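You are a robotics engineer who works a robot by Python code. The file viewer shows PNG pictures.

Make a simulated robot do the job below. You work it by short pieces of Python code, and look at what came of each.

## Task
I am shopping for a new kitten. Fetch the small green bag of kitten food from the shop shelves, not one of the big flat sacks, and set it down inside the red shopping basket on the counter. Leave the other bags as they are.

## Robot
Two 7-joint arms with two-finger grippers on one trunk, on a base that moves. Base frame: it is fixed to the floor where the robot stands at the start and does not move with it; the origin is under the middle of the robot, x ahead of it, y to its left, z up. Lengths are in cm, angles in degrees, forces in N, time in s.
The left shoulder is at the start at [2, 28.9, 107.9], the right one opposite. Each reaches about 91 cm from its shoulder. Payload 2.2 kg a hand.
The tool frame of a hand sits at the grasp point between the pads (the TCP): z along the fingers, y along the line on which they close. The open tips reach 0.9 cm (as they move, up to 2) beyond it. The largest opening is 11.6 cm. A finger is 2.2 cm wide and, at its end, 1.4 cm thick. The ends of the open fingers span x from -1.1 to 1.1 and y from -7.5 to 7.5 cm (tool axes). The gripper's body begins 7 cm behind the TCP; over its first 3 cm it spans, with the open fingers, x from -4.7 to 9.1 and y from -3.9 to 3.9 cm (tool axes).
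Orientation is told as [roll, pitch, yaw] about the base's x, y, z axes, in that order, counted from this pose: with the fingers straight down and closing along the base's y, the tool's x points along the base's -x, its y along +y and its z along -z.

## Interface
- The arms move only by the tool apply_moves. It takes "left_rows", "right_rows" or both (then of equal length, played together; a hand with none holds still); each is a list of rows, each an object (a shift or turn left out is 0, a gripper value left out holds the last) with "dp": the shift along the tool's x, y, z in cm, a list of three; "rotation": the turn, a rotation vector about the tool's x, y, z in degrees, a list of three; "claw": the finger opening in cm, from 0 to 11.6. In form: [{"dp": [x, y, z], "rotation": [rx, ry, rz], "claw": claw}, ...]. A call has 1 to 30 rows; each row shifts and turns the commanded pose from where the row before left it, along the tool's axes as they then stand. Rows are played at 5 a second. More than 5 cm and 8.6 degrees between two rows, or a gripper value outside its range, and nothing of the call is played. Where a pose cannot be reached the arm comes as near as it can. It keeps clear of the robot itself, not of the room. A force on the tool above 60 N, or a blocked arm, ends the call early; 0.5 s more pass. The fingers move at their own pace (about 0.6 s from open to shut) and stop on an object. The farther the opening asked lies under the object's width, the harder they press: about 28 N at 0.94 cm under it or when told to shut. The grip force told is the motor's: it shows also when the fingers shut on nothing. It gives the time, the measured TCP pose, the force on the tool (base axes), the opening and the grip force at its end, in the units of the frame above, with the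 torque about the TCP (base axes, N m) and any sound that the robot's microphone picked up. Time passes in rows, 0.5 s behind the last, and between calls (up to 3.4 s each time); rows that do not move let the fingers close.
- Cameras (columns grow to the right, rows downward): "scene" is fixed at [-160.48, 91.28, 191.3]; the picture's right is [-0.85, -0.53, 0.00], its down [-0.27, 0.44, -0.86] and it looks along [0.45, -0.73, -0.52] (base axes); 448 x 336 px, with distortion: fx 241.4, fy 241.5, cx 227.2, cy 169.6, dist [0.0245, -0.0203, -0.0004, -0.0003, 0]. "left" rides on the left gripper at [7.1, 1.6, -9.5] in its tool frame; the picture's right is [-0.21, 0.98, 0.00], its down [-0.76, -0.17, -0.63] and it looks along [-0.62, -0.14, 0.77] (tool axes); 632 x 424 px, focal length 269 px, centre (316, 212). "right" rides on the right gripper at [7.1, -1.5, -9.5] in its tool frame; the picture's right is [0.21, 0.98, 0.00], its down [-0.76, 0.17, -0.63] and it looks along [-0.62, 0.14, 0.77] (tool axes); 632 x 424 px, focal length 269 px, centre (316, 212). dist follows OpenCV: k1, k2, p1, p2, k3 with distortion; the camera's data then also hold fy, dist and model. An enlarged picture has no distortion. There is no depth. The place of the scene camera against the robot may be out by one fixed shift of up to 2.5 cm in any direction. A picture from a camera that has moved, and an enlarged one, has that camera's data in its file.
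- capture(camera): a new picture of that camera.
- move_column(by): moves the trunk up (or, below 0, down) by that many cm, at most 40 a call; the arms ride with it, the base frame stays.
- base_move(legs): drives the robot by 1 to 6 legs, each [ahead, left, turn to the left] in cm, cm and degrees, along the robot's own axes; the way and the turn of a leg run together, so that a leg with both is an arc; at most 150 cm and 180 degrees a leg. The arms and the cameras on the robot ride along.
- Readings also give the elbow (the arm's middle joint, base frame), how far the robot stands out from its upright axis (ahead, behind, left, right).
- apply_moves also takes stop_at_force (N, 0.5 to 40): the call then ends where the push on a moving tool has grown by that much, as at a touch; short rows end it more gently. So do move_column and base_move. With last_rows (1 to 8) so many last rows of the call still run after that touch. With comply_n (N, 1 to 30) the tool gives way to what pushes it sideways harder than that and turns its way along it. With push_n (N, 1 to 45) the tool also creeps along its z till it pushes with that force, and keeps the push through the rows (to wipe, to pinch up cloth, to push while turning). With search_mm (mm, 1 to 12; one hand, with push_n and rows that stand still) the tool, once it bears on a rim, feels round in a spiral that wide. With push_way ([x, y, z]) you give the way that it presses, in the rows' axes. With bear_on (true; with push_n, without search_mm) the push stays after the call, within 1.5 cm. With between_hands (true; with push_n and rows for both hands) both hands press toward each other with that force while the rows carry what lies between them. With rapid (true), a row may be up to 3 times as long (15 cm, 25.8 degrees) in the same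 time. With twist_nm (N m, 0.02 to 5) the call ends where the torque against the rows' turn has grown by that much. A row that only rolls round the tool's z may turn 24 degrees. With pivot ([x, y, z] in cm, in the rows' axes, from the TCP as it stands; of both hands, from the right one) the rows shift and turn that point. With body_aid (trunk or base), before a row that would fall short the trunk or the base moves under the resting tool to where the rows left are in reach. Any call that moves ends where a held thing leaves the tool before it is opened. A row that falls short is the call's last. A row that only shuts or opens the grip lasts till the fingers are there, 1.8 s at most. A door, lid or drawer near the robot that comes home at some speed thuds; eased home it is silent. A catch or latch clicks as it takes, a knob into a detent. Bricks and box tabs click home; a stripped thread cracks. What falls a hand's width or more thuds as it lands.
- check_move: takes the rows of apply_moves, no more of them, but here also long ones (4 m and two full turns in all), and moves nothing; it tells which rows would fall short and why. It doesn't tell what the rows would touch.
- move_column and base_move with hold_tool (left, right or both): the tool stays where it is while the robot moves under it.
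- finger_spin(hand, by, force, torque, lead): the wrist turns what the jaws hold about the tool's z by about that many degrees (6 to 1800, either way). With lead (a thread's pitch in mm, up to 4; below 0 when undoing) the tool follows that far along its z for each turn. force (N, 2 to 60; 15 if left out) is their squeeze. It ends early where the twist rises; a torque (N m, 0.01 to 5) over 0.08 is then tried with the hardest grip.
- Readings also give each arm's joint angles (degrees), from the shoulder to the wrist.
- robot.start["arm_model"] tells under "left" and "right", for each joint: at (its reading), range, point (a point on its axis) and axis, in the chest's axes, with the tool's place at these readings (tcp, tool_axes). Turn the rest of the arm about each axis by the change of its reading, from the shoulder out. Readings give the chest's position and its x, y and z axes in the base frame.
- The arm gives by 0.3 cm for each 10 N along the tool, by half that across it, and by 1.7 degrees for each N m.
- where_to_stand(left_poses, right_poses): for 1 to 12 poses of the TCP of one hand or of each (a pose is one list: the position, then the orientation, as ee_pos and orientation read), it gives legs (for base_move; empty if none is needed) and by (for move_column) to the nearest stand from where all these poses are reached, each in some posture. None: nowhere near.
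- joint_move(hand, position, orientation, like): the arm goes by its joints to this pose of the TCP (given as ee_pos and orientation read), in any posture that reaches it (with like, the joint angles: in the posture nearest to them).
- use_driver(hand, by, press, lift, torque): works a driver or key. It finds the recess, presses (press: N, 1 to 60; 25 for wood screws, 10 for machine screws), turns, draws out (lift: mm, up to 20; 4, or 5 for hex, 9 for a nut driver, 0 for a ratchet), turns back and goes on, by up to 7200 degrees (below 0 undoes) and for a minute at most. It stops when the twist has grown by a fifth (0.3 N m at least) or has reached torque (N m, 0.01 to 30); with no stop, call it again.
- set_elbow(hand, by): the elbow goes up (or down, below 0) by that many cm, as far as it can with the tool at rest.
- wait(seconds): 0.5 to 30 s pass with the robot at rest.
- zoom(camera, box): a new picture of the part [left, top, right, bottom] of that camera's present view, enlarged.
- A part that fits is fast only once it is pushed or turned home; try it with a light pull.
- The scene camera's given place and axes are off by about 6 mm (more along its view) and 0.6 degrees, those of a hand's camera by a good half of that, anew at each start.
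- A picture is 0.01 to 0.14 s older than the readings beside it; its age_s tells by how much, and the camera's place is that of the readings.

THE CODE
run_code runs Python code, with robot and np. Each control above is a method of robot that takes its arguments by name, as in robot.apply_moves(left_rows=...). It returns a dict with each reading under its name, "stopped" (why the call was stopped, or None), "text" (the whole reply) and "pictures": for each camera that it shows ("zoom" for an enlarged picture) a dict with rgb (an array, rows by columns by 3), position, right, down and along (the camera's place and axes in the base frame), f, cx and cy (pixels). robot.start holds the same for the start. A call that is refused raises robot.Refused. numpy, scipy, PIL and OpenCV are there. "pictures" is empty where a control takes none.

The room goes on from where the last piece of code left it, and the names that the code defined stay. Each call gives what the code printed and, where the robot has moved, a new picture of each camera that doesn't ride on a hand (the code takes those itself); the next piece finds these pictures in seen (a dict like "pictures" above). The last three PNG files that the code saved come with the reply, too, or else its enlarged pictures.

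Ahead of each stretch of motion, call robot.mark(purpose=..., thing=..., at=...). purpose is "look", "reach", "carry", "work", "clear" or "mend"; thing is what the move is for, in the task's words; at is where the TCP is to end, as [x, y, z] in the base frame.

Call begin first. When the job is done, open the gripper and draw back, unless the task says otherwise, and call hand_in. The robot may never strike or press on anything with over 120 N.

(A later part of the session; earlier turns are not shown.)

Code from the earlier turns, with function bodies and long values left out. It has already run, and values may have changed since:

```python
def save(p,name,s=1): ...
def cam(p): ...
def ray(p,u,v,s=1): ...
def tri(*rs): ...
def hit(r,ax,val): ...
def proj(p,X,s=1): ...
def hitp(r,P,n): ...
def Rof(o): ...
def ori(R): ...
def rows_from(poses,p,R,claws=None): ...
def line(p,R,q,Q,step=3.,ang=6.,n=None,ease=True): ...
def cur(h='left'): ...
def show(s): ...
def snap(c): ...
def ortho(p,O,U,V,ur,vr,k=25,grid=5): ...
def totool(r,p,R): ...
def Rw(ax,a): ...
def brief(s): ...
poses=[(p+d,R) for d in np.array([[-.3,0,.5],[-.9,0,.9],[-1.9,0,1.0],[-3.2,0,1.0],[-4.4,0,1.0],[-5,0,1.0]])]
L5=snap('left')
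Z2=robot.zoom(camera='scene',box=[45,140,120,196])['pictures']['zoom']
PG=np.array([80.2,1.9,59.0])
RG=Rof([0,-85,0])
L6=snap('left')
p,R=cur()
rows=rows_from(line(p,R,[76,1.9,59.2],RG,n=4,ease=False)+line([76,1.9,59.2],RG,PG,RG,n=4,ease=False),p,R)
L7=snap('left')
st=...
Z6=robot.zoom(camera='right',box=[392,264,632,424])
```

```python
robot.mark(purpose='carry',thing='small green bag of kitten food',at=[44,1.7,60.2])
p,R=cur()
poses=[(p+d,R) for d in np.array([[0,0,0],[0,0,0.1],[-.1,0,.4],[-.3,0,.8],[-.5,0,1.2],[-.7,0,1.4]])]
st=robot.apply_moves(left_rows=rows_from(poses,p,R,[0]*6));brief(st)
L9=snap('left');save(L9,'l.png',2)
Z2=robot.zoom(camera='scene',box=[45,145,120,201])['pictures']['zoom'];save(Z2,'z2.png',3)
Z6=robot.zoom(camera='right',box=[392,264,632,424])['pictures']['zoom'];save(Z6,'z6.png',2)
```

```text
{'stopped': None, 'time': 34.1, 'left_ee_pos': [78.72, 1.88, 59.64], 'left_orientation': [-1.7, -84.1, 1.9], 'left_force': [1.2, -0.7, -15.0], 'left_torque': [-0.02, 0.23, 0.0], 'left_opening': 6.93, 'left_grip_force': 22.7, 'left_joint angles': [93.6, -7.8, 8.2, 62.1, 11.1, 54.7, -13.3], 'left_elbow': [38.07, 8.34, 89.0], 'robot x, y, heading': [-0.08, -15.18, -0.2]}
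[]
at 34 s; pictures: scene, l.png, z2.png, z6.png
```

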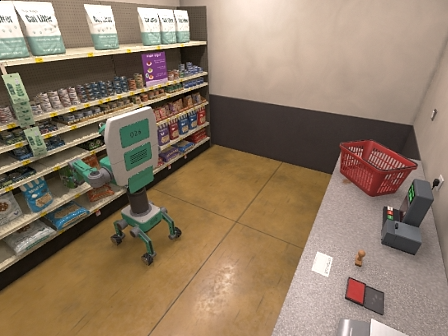

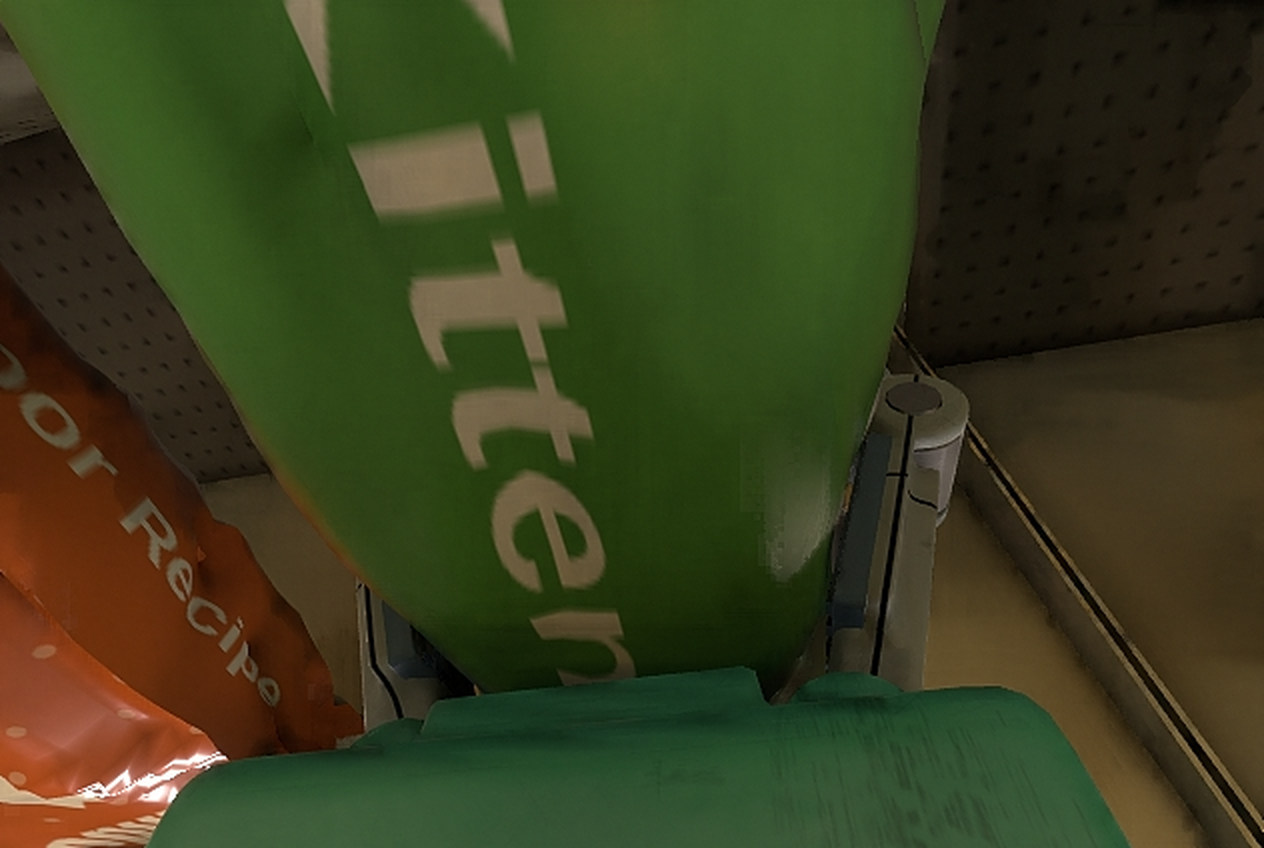

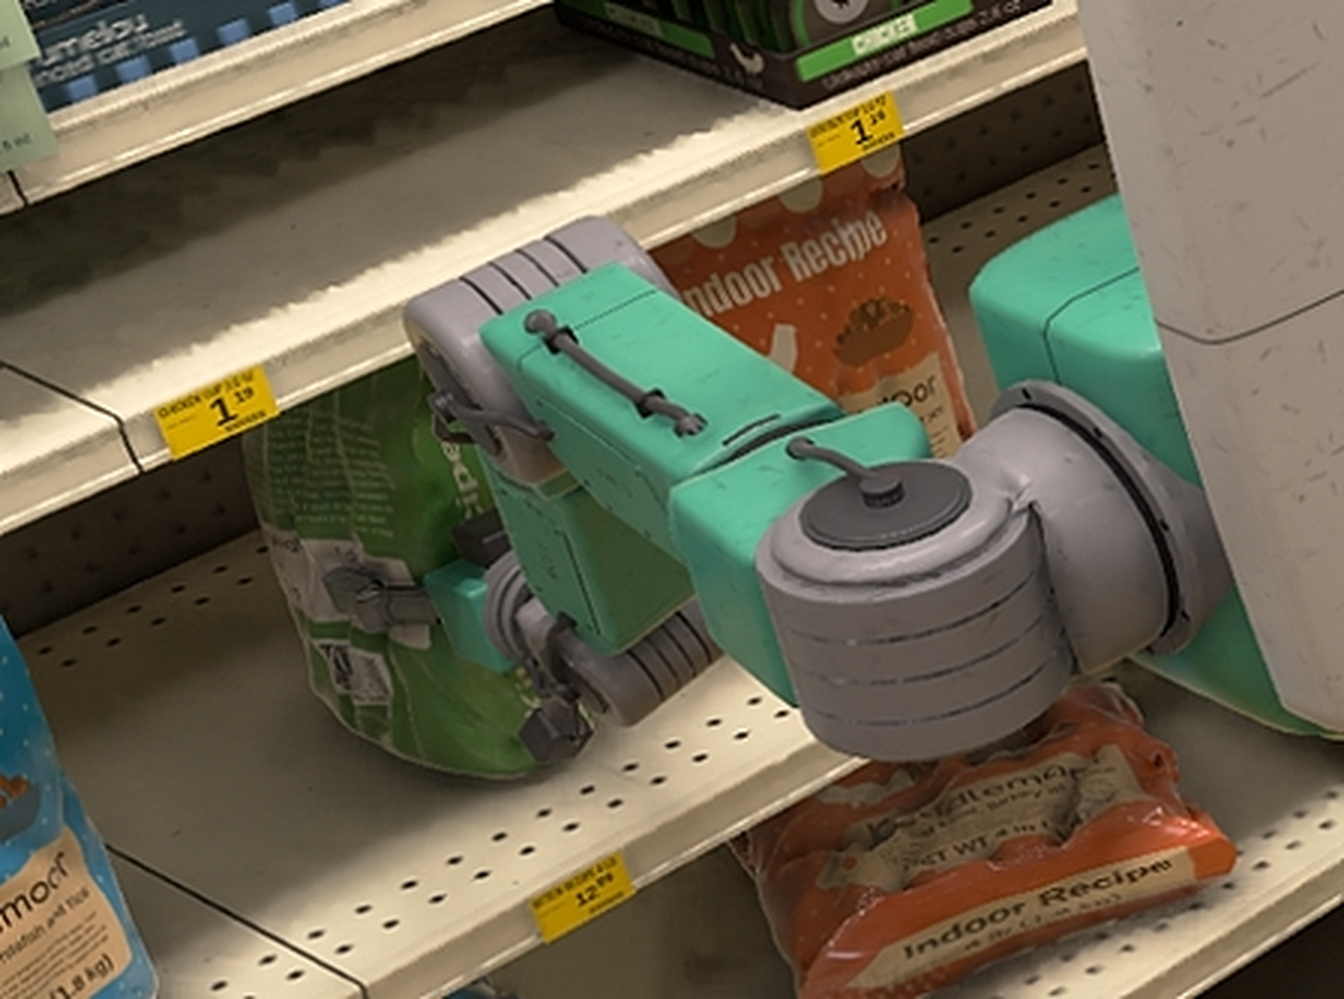

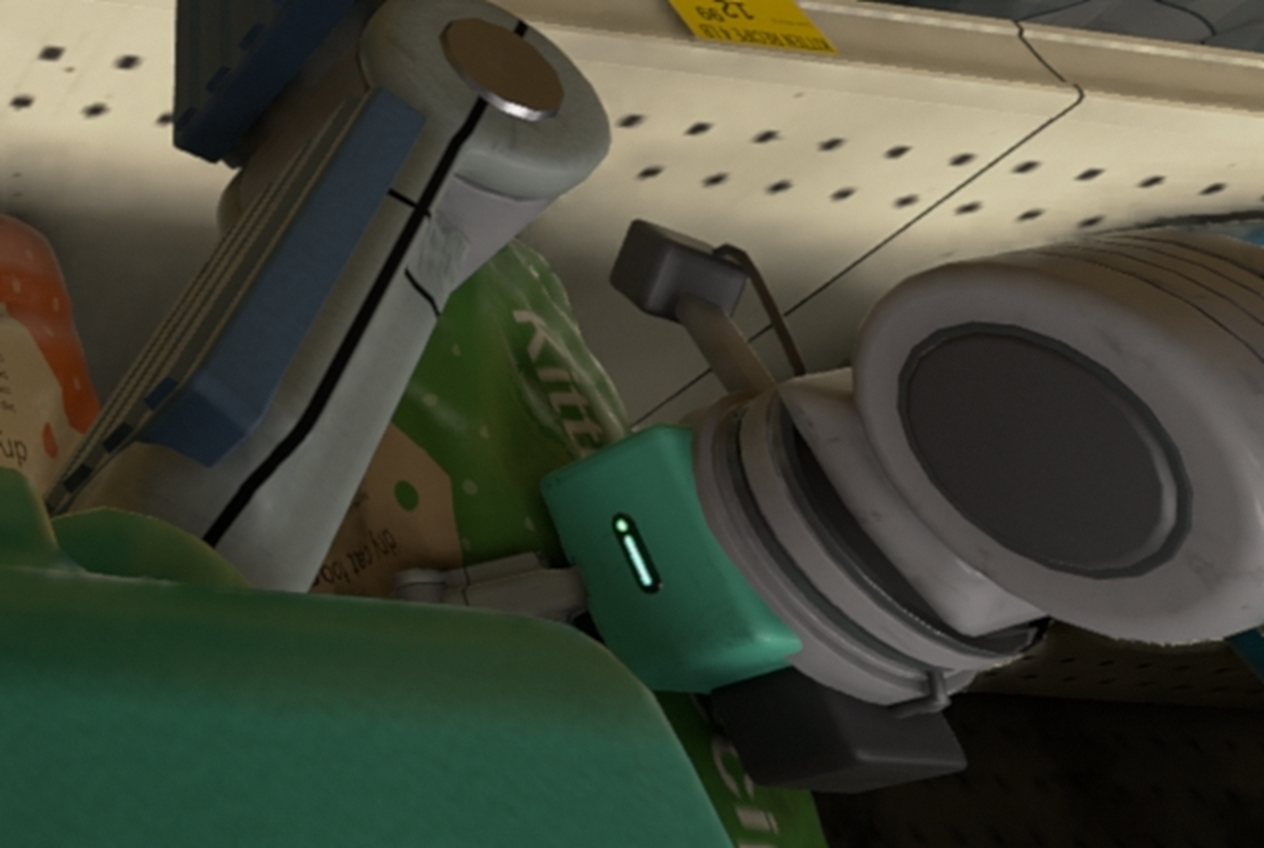

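```python
p,R=cur()
poses=[(p+d,R) for d in np.array([[0,0,0],[-.1,0,.2],[-.4,0,.4],[-1,0,.5],[-1.8,0,.5],[-2.8,0,.5],[-3.6,0,.5],[-4,0,.5]])]
st=robot.apply_moves(left_rows=rows_from(poses,p,R,[3]*8));brief(st)
L10=snap('left');save(L10,'l.png',2)
Z2=robot.zoom(camera='scene',box=[45,145,120,201])['pictures']['zoom'];save(Z2,'z2.png',3)
Z6=robot.zoom(camera='right',box=[392,264,632,424])['pictures']['zoom'];save(Z6,'z6.png',2)
```

```text
{'stopped': None, 'time': 37.6, 'left_ee_pos': [74.73, 1.88, 60.7], 'left_orientation': [-1.2, -84.3, 1.6], 'left_force': [-0.7, 0.1, -17.1], 'left_torque': [0.05, 0.53, -0.01], 'left_opening': 6.56, 'left_grip_force': 24.8, 'left_joint angles': [99.0, -8.0, 8.9, 75.1, 11.5, 62.7, -12.1], 'left_elbow': [38.11, 8.24, 92.7], 'robot x, y, heading': [-0.08, -15.18, -0.2]}
[]
at 38 s; pictures: scene, l.png, z2.png, z6.png
```

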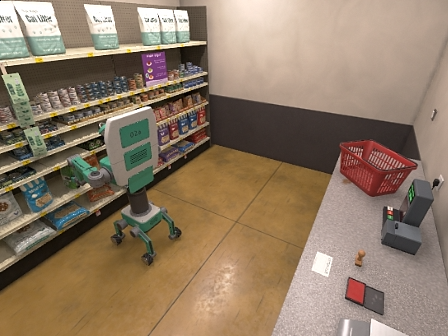

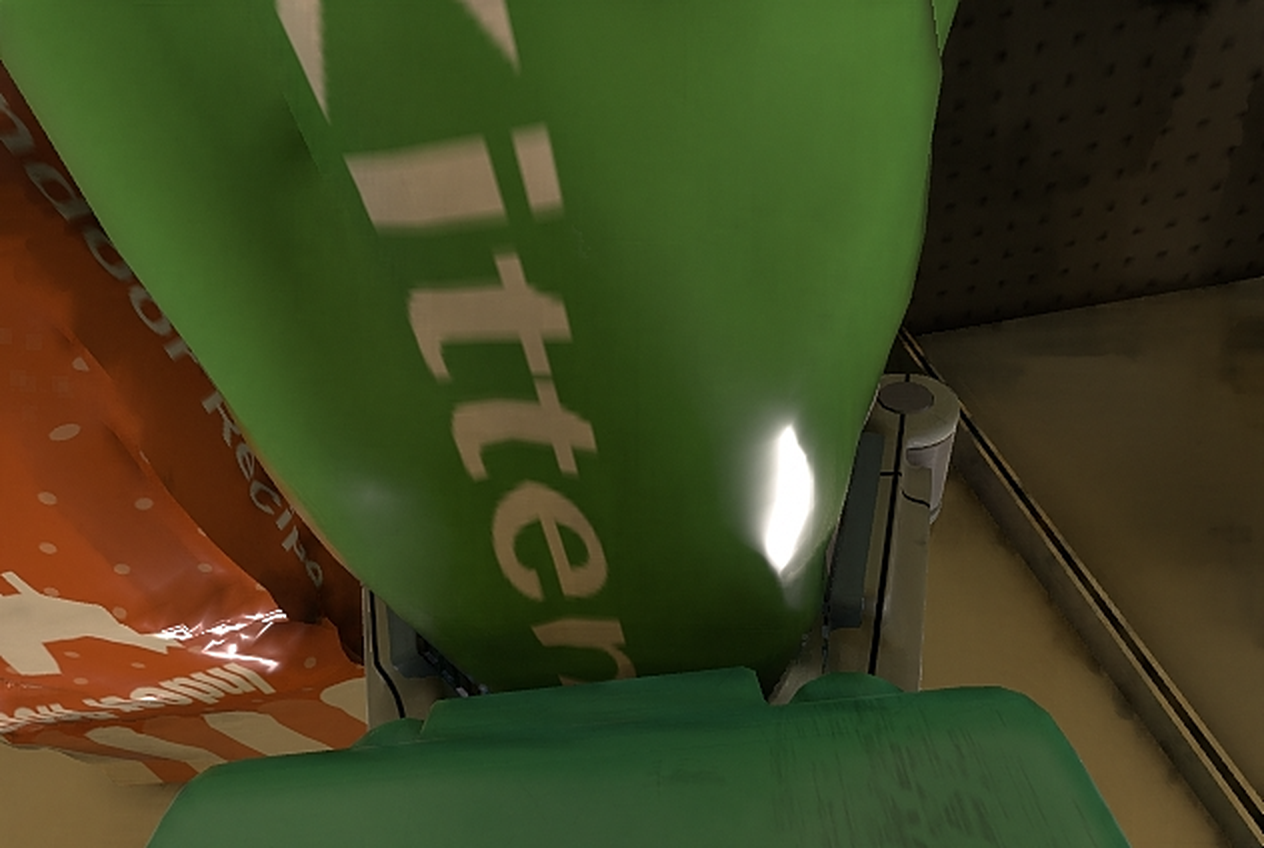

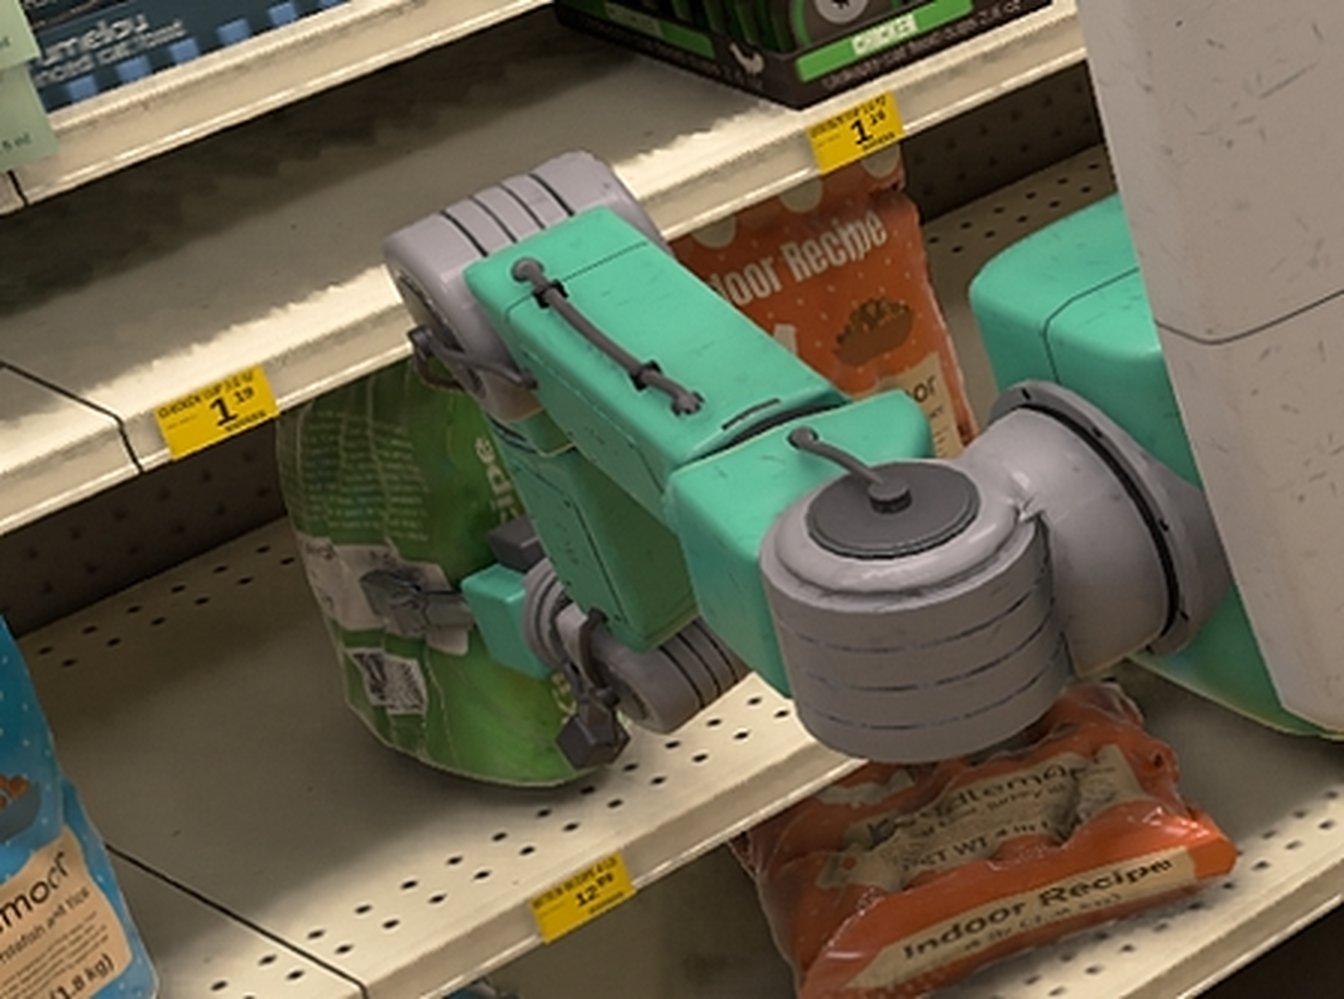

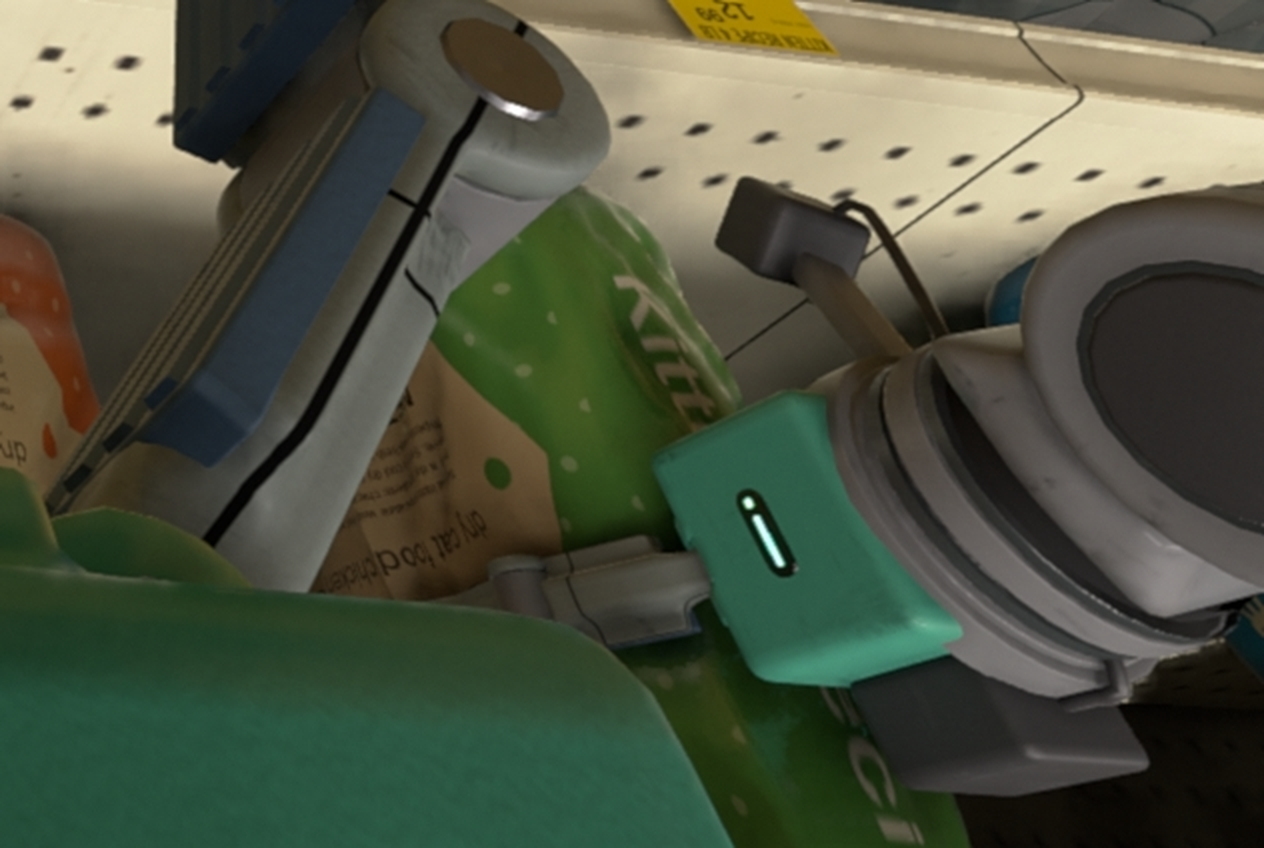

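```python
robot.mark(purpose='carry',thing='small green bag of kitten food',at=[62,3.9,60.3])
p,_=cur();R=RG
Q=Rw('x',20)@RG
q=p+[-2.5,2,-.4]
poses=line(p,R,q,Q,n=7)+line(q,Q,q+[-10,0,0],Q,n=10,ease=False)
rows=rows_from(poses,p,R,[2]*len(poses));c=robot.check_move(left_rows=rows)['text'];print(c)
if 'every row' in c:
    st=robot.apply_moves(left_rows=rows,stop_at_force=6);brief(st)
L10=snap('left');save(L10,'l.png',2)
Z2=robot.zoom(camera='scene',box=[45,140,120,196])['pictures']['zoom'];save(Z2,'z2.png',3)
Z6=robot.zoom(camera='right',box=[392,264,632,424])['pictures']['zoom'];save(Z6,'z6.png',2)
```

```text
every row is in reach
{'stopped': None, 'time': 44.3, 'left_ee_pos': [62.14, 3.8, 60.33], 'left_orientation': [76.9, -69.4, -75.3], 'left_force': [-0.8, -0.1, -16.5], 'left_torque': [0.15, 0.36, -0.01], 'left_opening': 6.53, 'left_grip_force': 23.2, 'left_joint angles': [104.7, -11.1, 7.2, 102.1, 15.1, 84.6, -24.9], 'left_elbow': [37.33, 6.32, 95.82], 'robot x, y, heading': [-0.08, -15.18, -0.2]}
[]
at 45 s; pictures: scene, l.png, z2.png, z6.png
```

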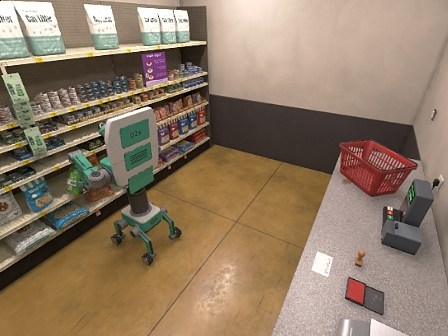

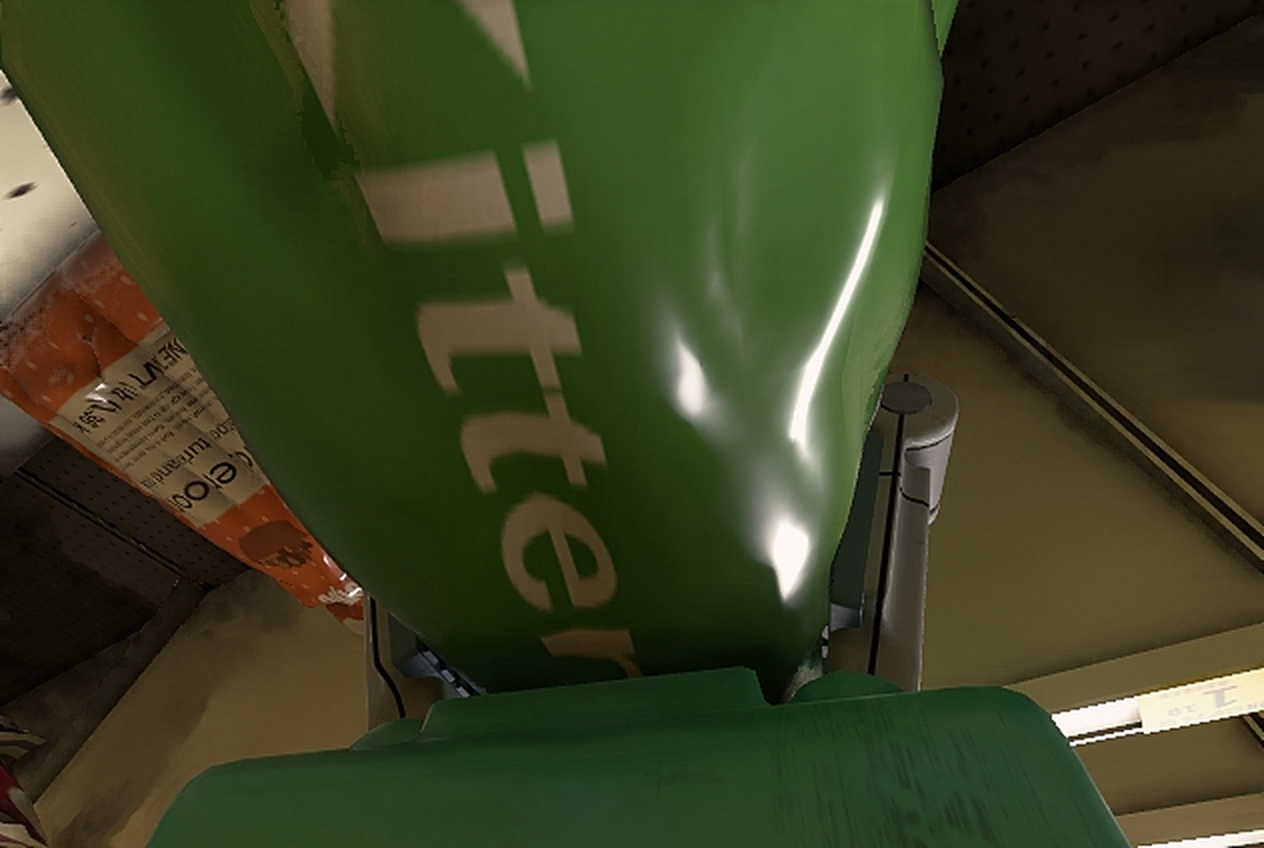

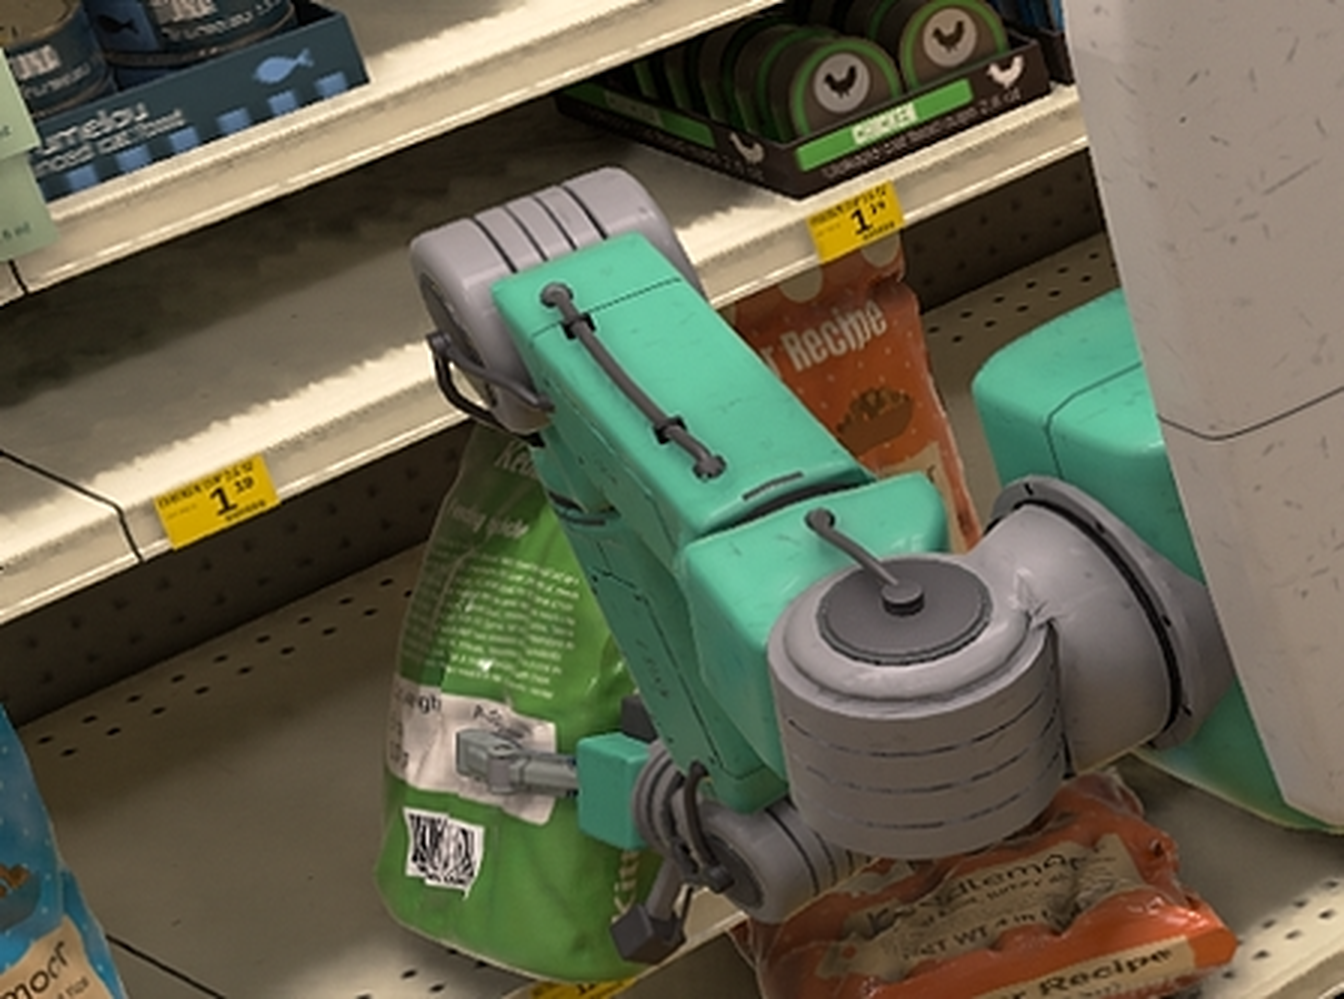

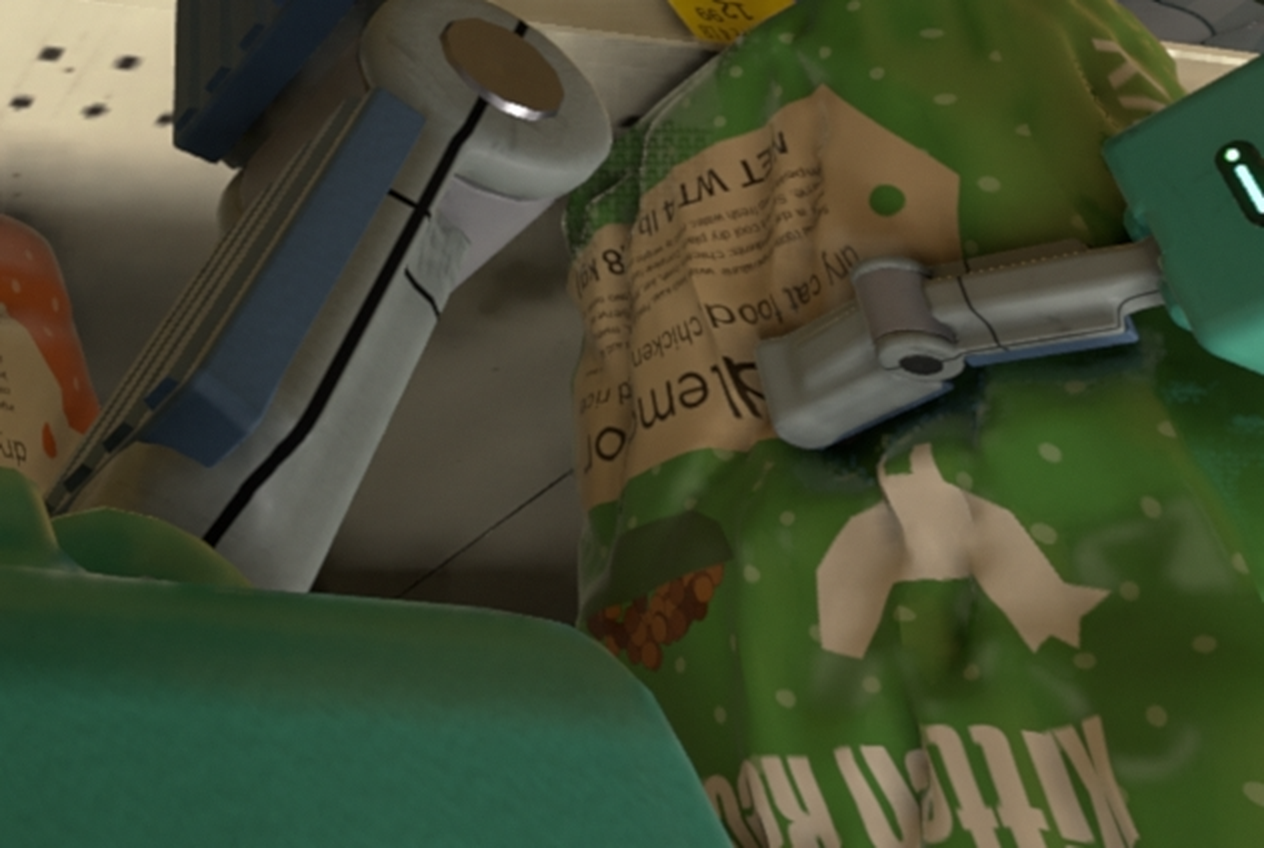

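```python
robot.mark(purpose='carry',thing='small green bag of kitten food',at=[32,3.9,60.3])
st=robot.base_move(legs=[[-30,0,0]],stop_at_force=7);brief(st)
L11=snap('left');save(L11,'l.png',2)
Z2=robot.zoom(camera='scene',box=[20,110,180,230])['pictures']['zoom'];save(Z2,'z2.png',3)
R11=snap('right');save(R11,'r.png',2)
```

```text
{'stopped': None, 'time': 51.5, 'left_ee_pos': [31.82, 4.13, 60.2], 'left_orientation': [75.1, -69.6, -73.9], 'left_force': [0.9, 0.7, -18.3], 'left_torque': [0.2, 0.55, 0.03], 'left_opening': 6.49, 'left_grip_force': 22.2, 'left_joint angles': [104.9, -10.9, 7.2, 102.4, 14.4, 84.1, -24.4], 'left_elbow': [6.89, 6.77, 95.7], 'robot x, y, heading': [-30.02, -15.16, 0.5]}
[]
at 52 s; pictures: scene, l.png, z2.png, r.png
```

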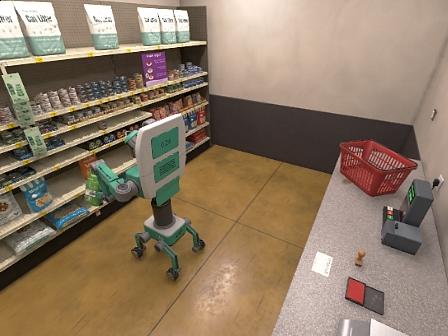

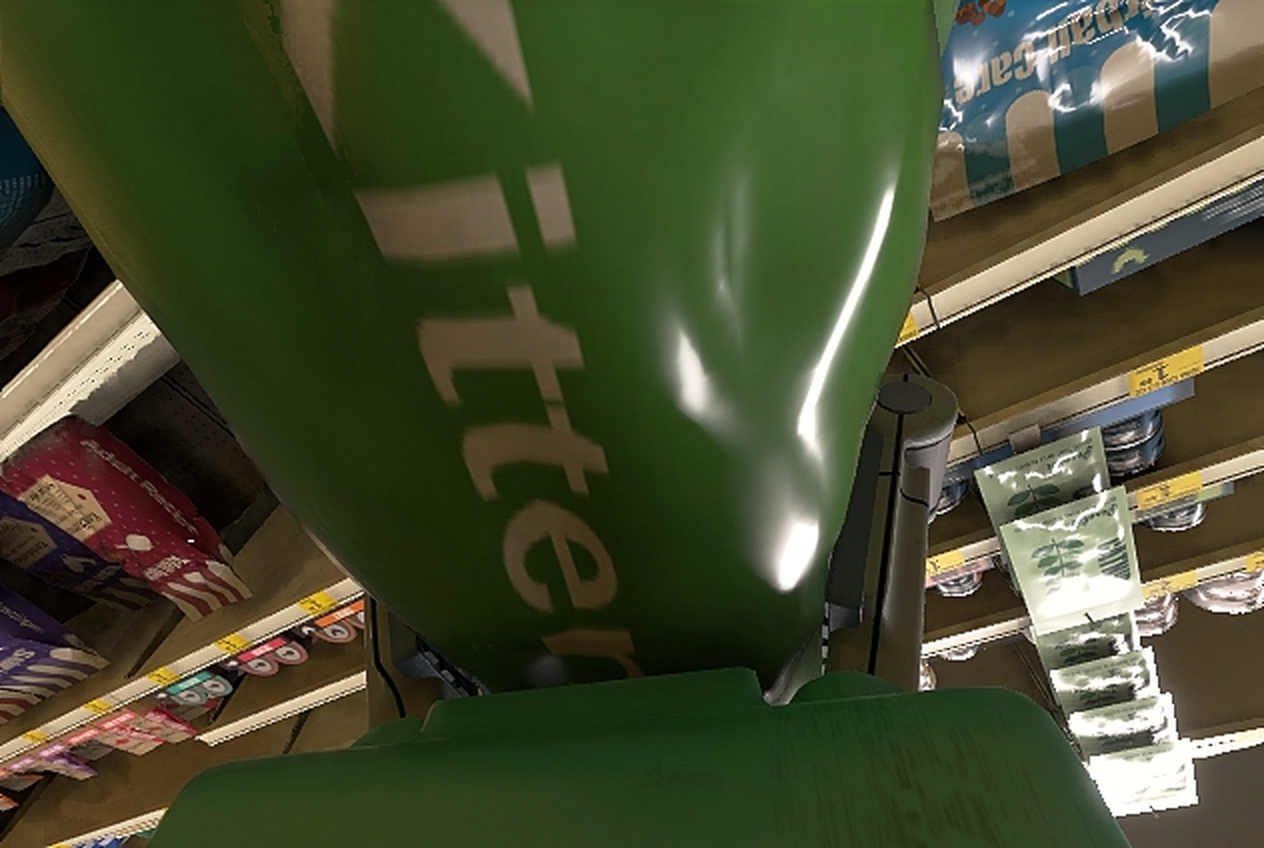

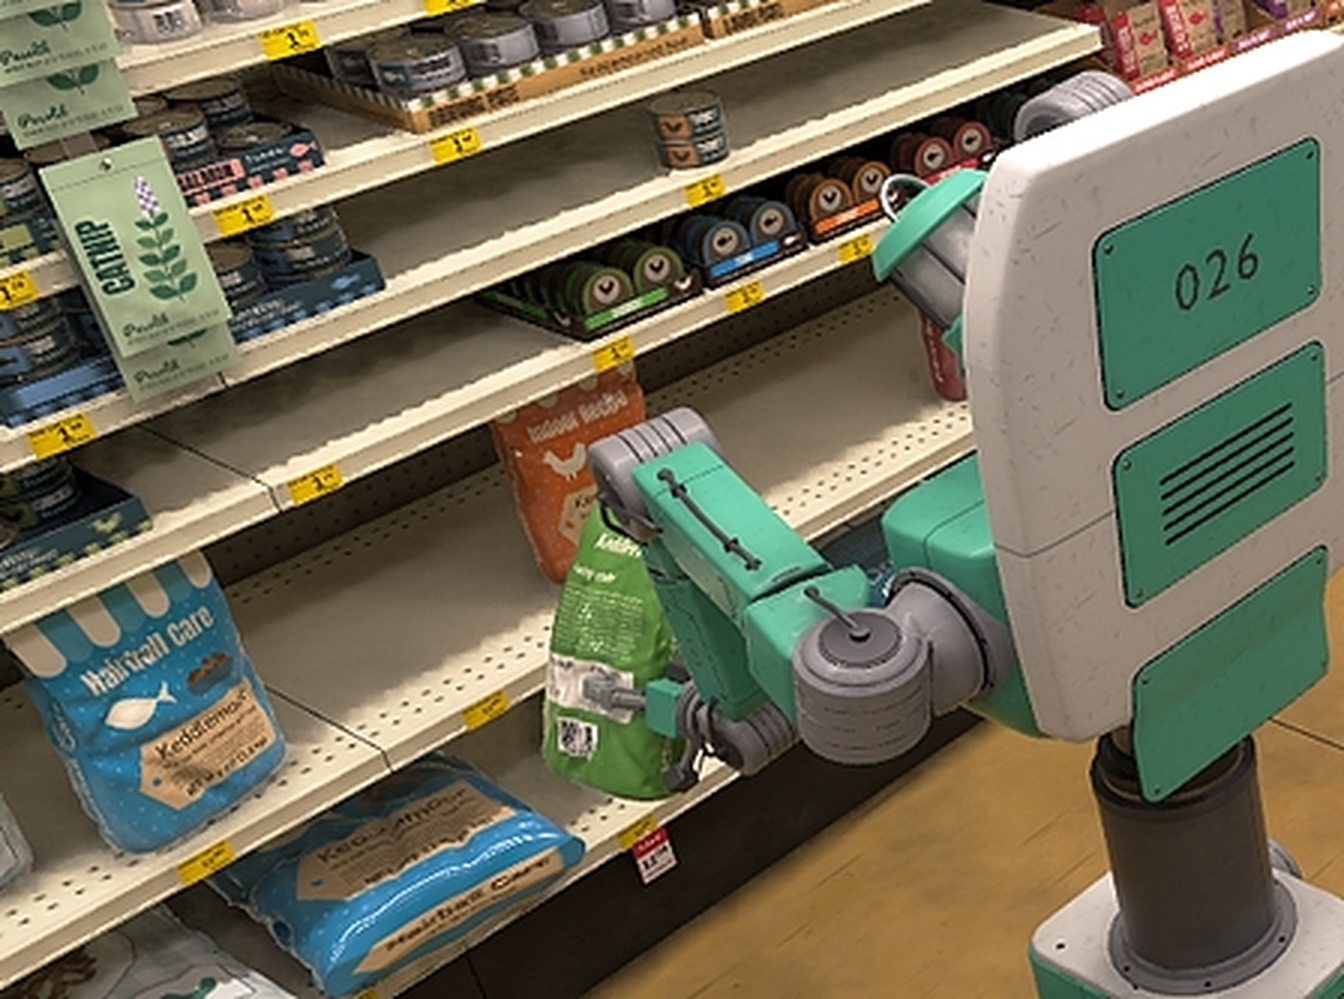

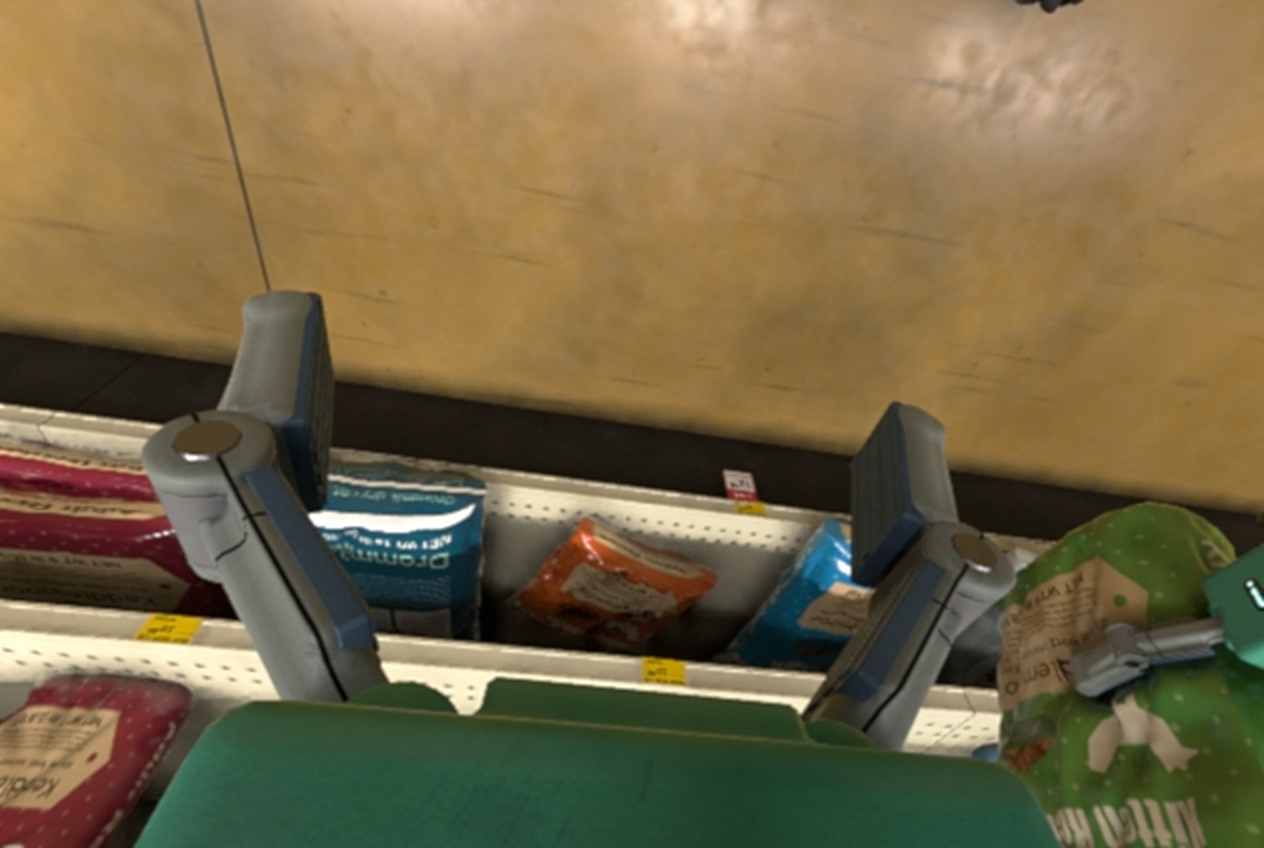

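```python
robot.mark(purpose='carry',thing='small green bag of kitten food',at=[35,5,136])
p,_=cur();R=Rw('z',0.7)@Rw('x',20)@RG;Q=Rw('z',0.7)@RG
poses=line(p,R,[35,5,96],Q,n=16)
rows=rows_from(poses,p,R,[3]*len(poses));c=robot.check_move(left_rows=rows)['text'];print(c)
if 'every row' in c:
    st=robot.apply_moves(left_rows=rows);brief(st)
    if st['stopped'] is None and st['left_force'][2]<-14:
        st=robot.move_column(by=40);brief(st)
L11=snap('left');save(L11,'l.png',2)
Z2=robot.zoom(camera='scene',box=[10,20,210,170])['pictures']['zoom'];save(Z2,'z2.png',3)
```

```text
every row is in reach
{'stopped': None, 'time': 56.0, 'left_ee_pos': [35.2, 5.17, 95.98], 'left_orientation': [-0.7, -84.7, 0.8], 'left_force': [0.0, 0.1, -17.4], 'left_torque': [0.07, 0.51, 0.03], 'left_opening': 6.49, 'left_grip_force': 22.6, 'left_joint angles': [153.1, 3.1, 16.9, 112.6, 19.7, 46.9, -23.1], 'left_elbow': [-9.45, 14.75, 120.9], 'robot x, y, heading': [-30.01, -15.16, 0.5]}
[]
{'stopped': None, 'time': 61.6, 'left_ee_pos': [35.36, 5.26, 136.04], 'left_orientation': [-3.6, -84.7, 4.3], 'left_force': [-0.4, -0.2, -17.5], 'left_torque': [0.08, 0.63, 0.04], 'left_opening': 6.49, 'left_grip_force': 22.2, 'left_joint angles': [153.5, 2.7, 16.9, 113.0, 20.5, 47.2, -22.8], 'left_elbow': [-9.56, 14.53, 161.15], 'robot x, y, heading': [-30.01, -15.16, 0.5]}
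[]
at 62 s; pictures: scene, l.png, z2.png
```

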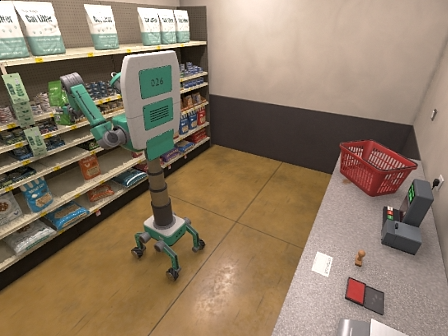

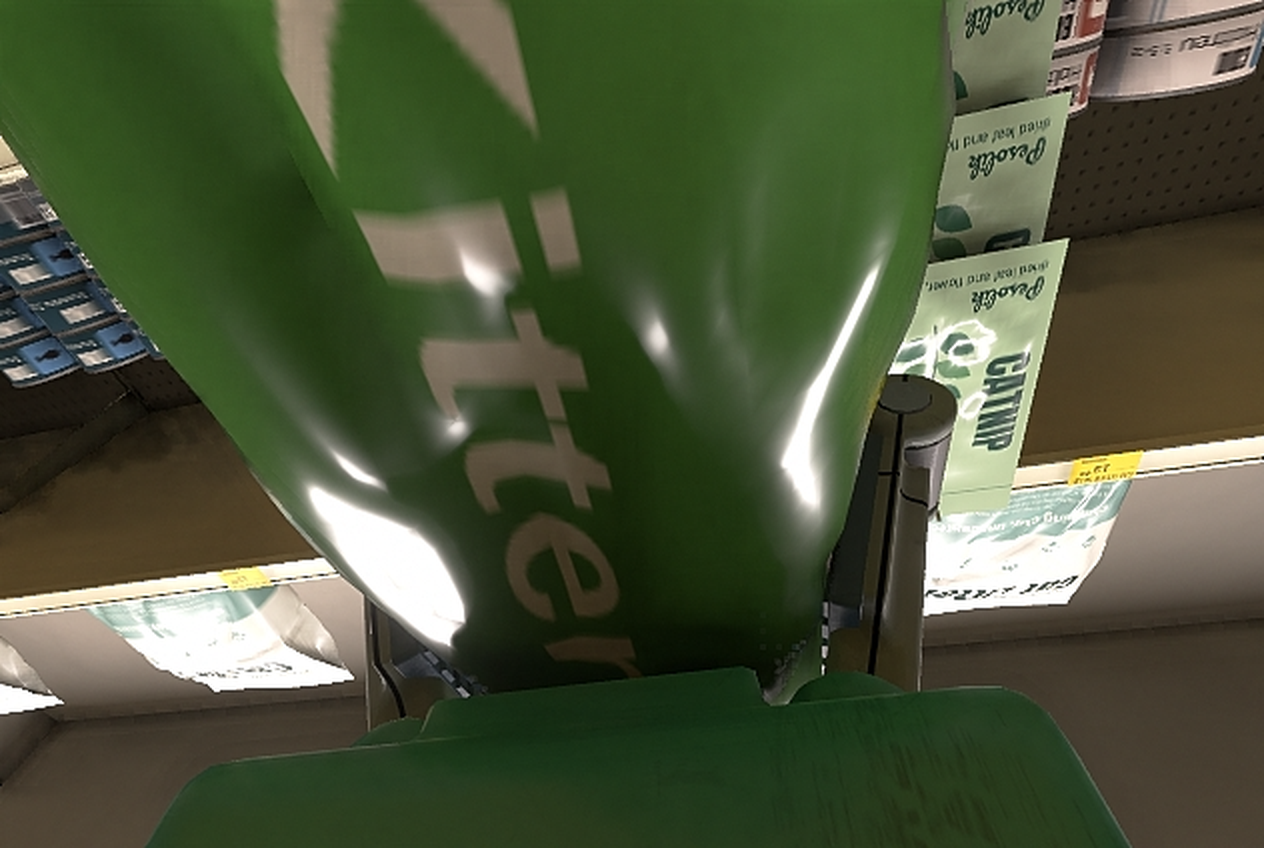

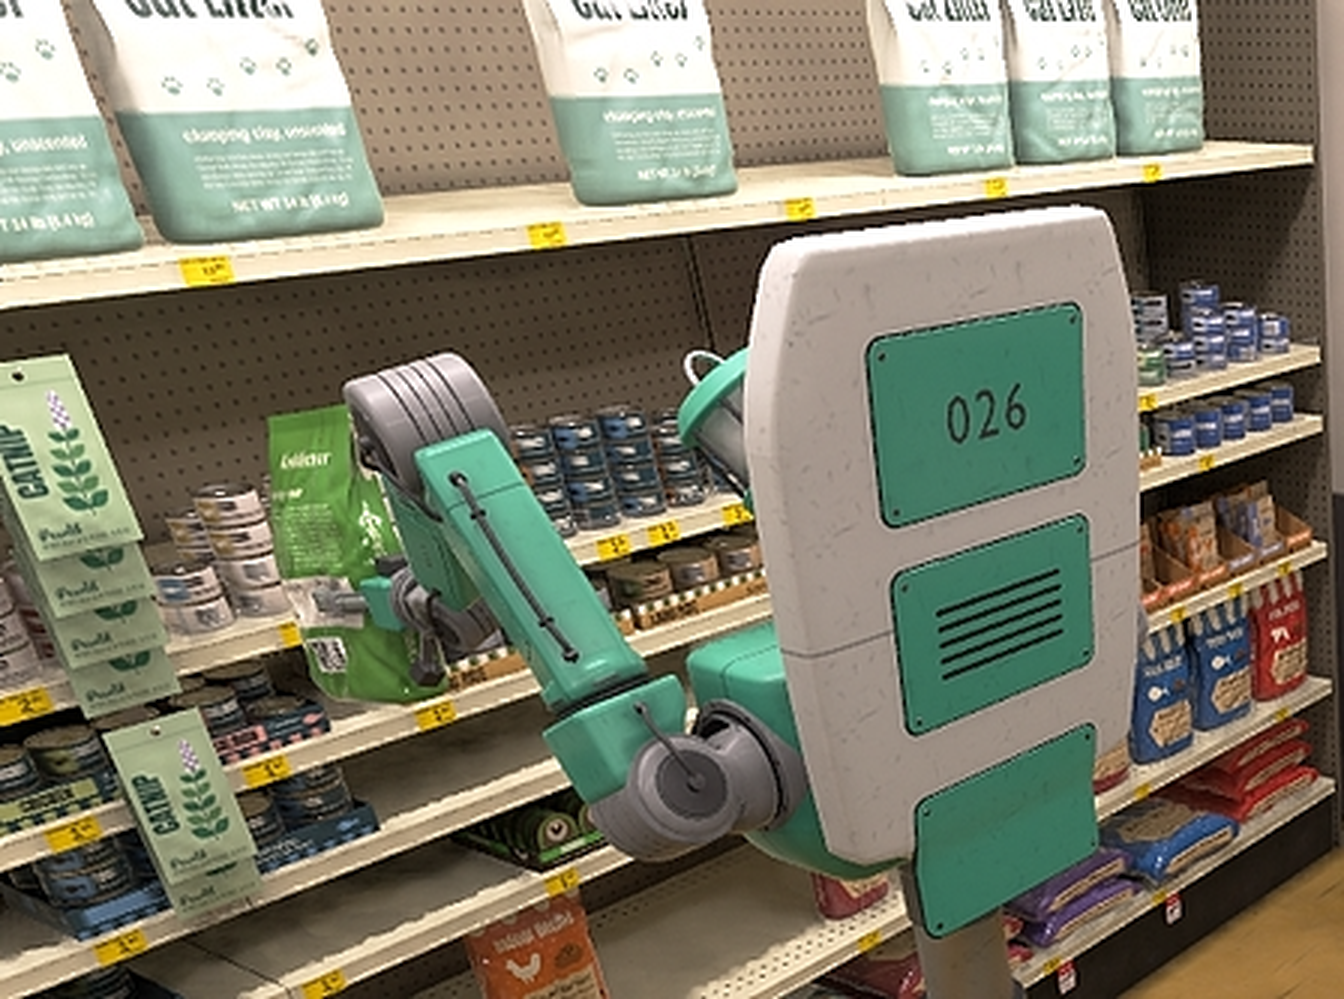

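```python
p,R=cur()
Qa=Rof([0,-45,-19]);Qb=Rof([0,-3,-19])
print(robot.check_move(left_rows=rows_from([(p+[-2,0,-5],Qa),(p+[-4,1,-12],Qb),(p+[-4,1,-33],Qb)],p,R))['text'])
robot.mark(purpose='carry',thing='small green bag of kitten food',at=[-169,-91,136])
b0=np.array(st['robot x, y, heading'])
st=robot.base_move(legs=[[-42,-30,70]]);brief(st)
b1=np.array(st['robot x, y, heading'])
def rot2(a): a=np.radians(a);return np.array([[np.cos(a),-np.sin(a)],[np.sin(a),np.cos(a)]])
print(rot2(-b0[2])@(b1-b0)[:2])
L11=snap('left');save(L11,'l.png',2)
Z2=robot.zoom(camera='scene',box=[60,40,260,190])['pictures']['zoom'];save(Z2,'z2.png',3)
```

```text
every row is in reach
{'stopped': None, 'time': 66.4, 'left_ee_pos': [-43.13, 6.78, 136.03], 'left_orientation': [-6.6, -84.5, 76.9], 'left_force': [0.0, 0.0, -18.4], 'left_torque': [-0.47, 0.28, -0.01], 'left_opening': 6.34, 'left_grip_force': 24.6, 'left_joint angles': [153.5, 2.8, 17.0, 112.9, 20.5, 47.0, -22.7], 'left_elbow': [-67.51, -31.92, 160.97], 'robot x, y, heading': [-46.97, -61.31, 70.4]}
[]
[-17.36208383 -46.00024071]
at 67 s; pictures: scene, l.png, z2.png
```

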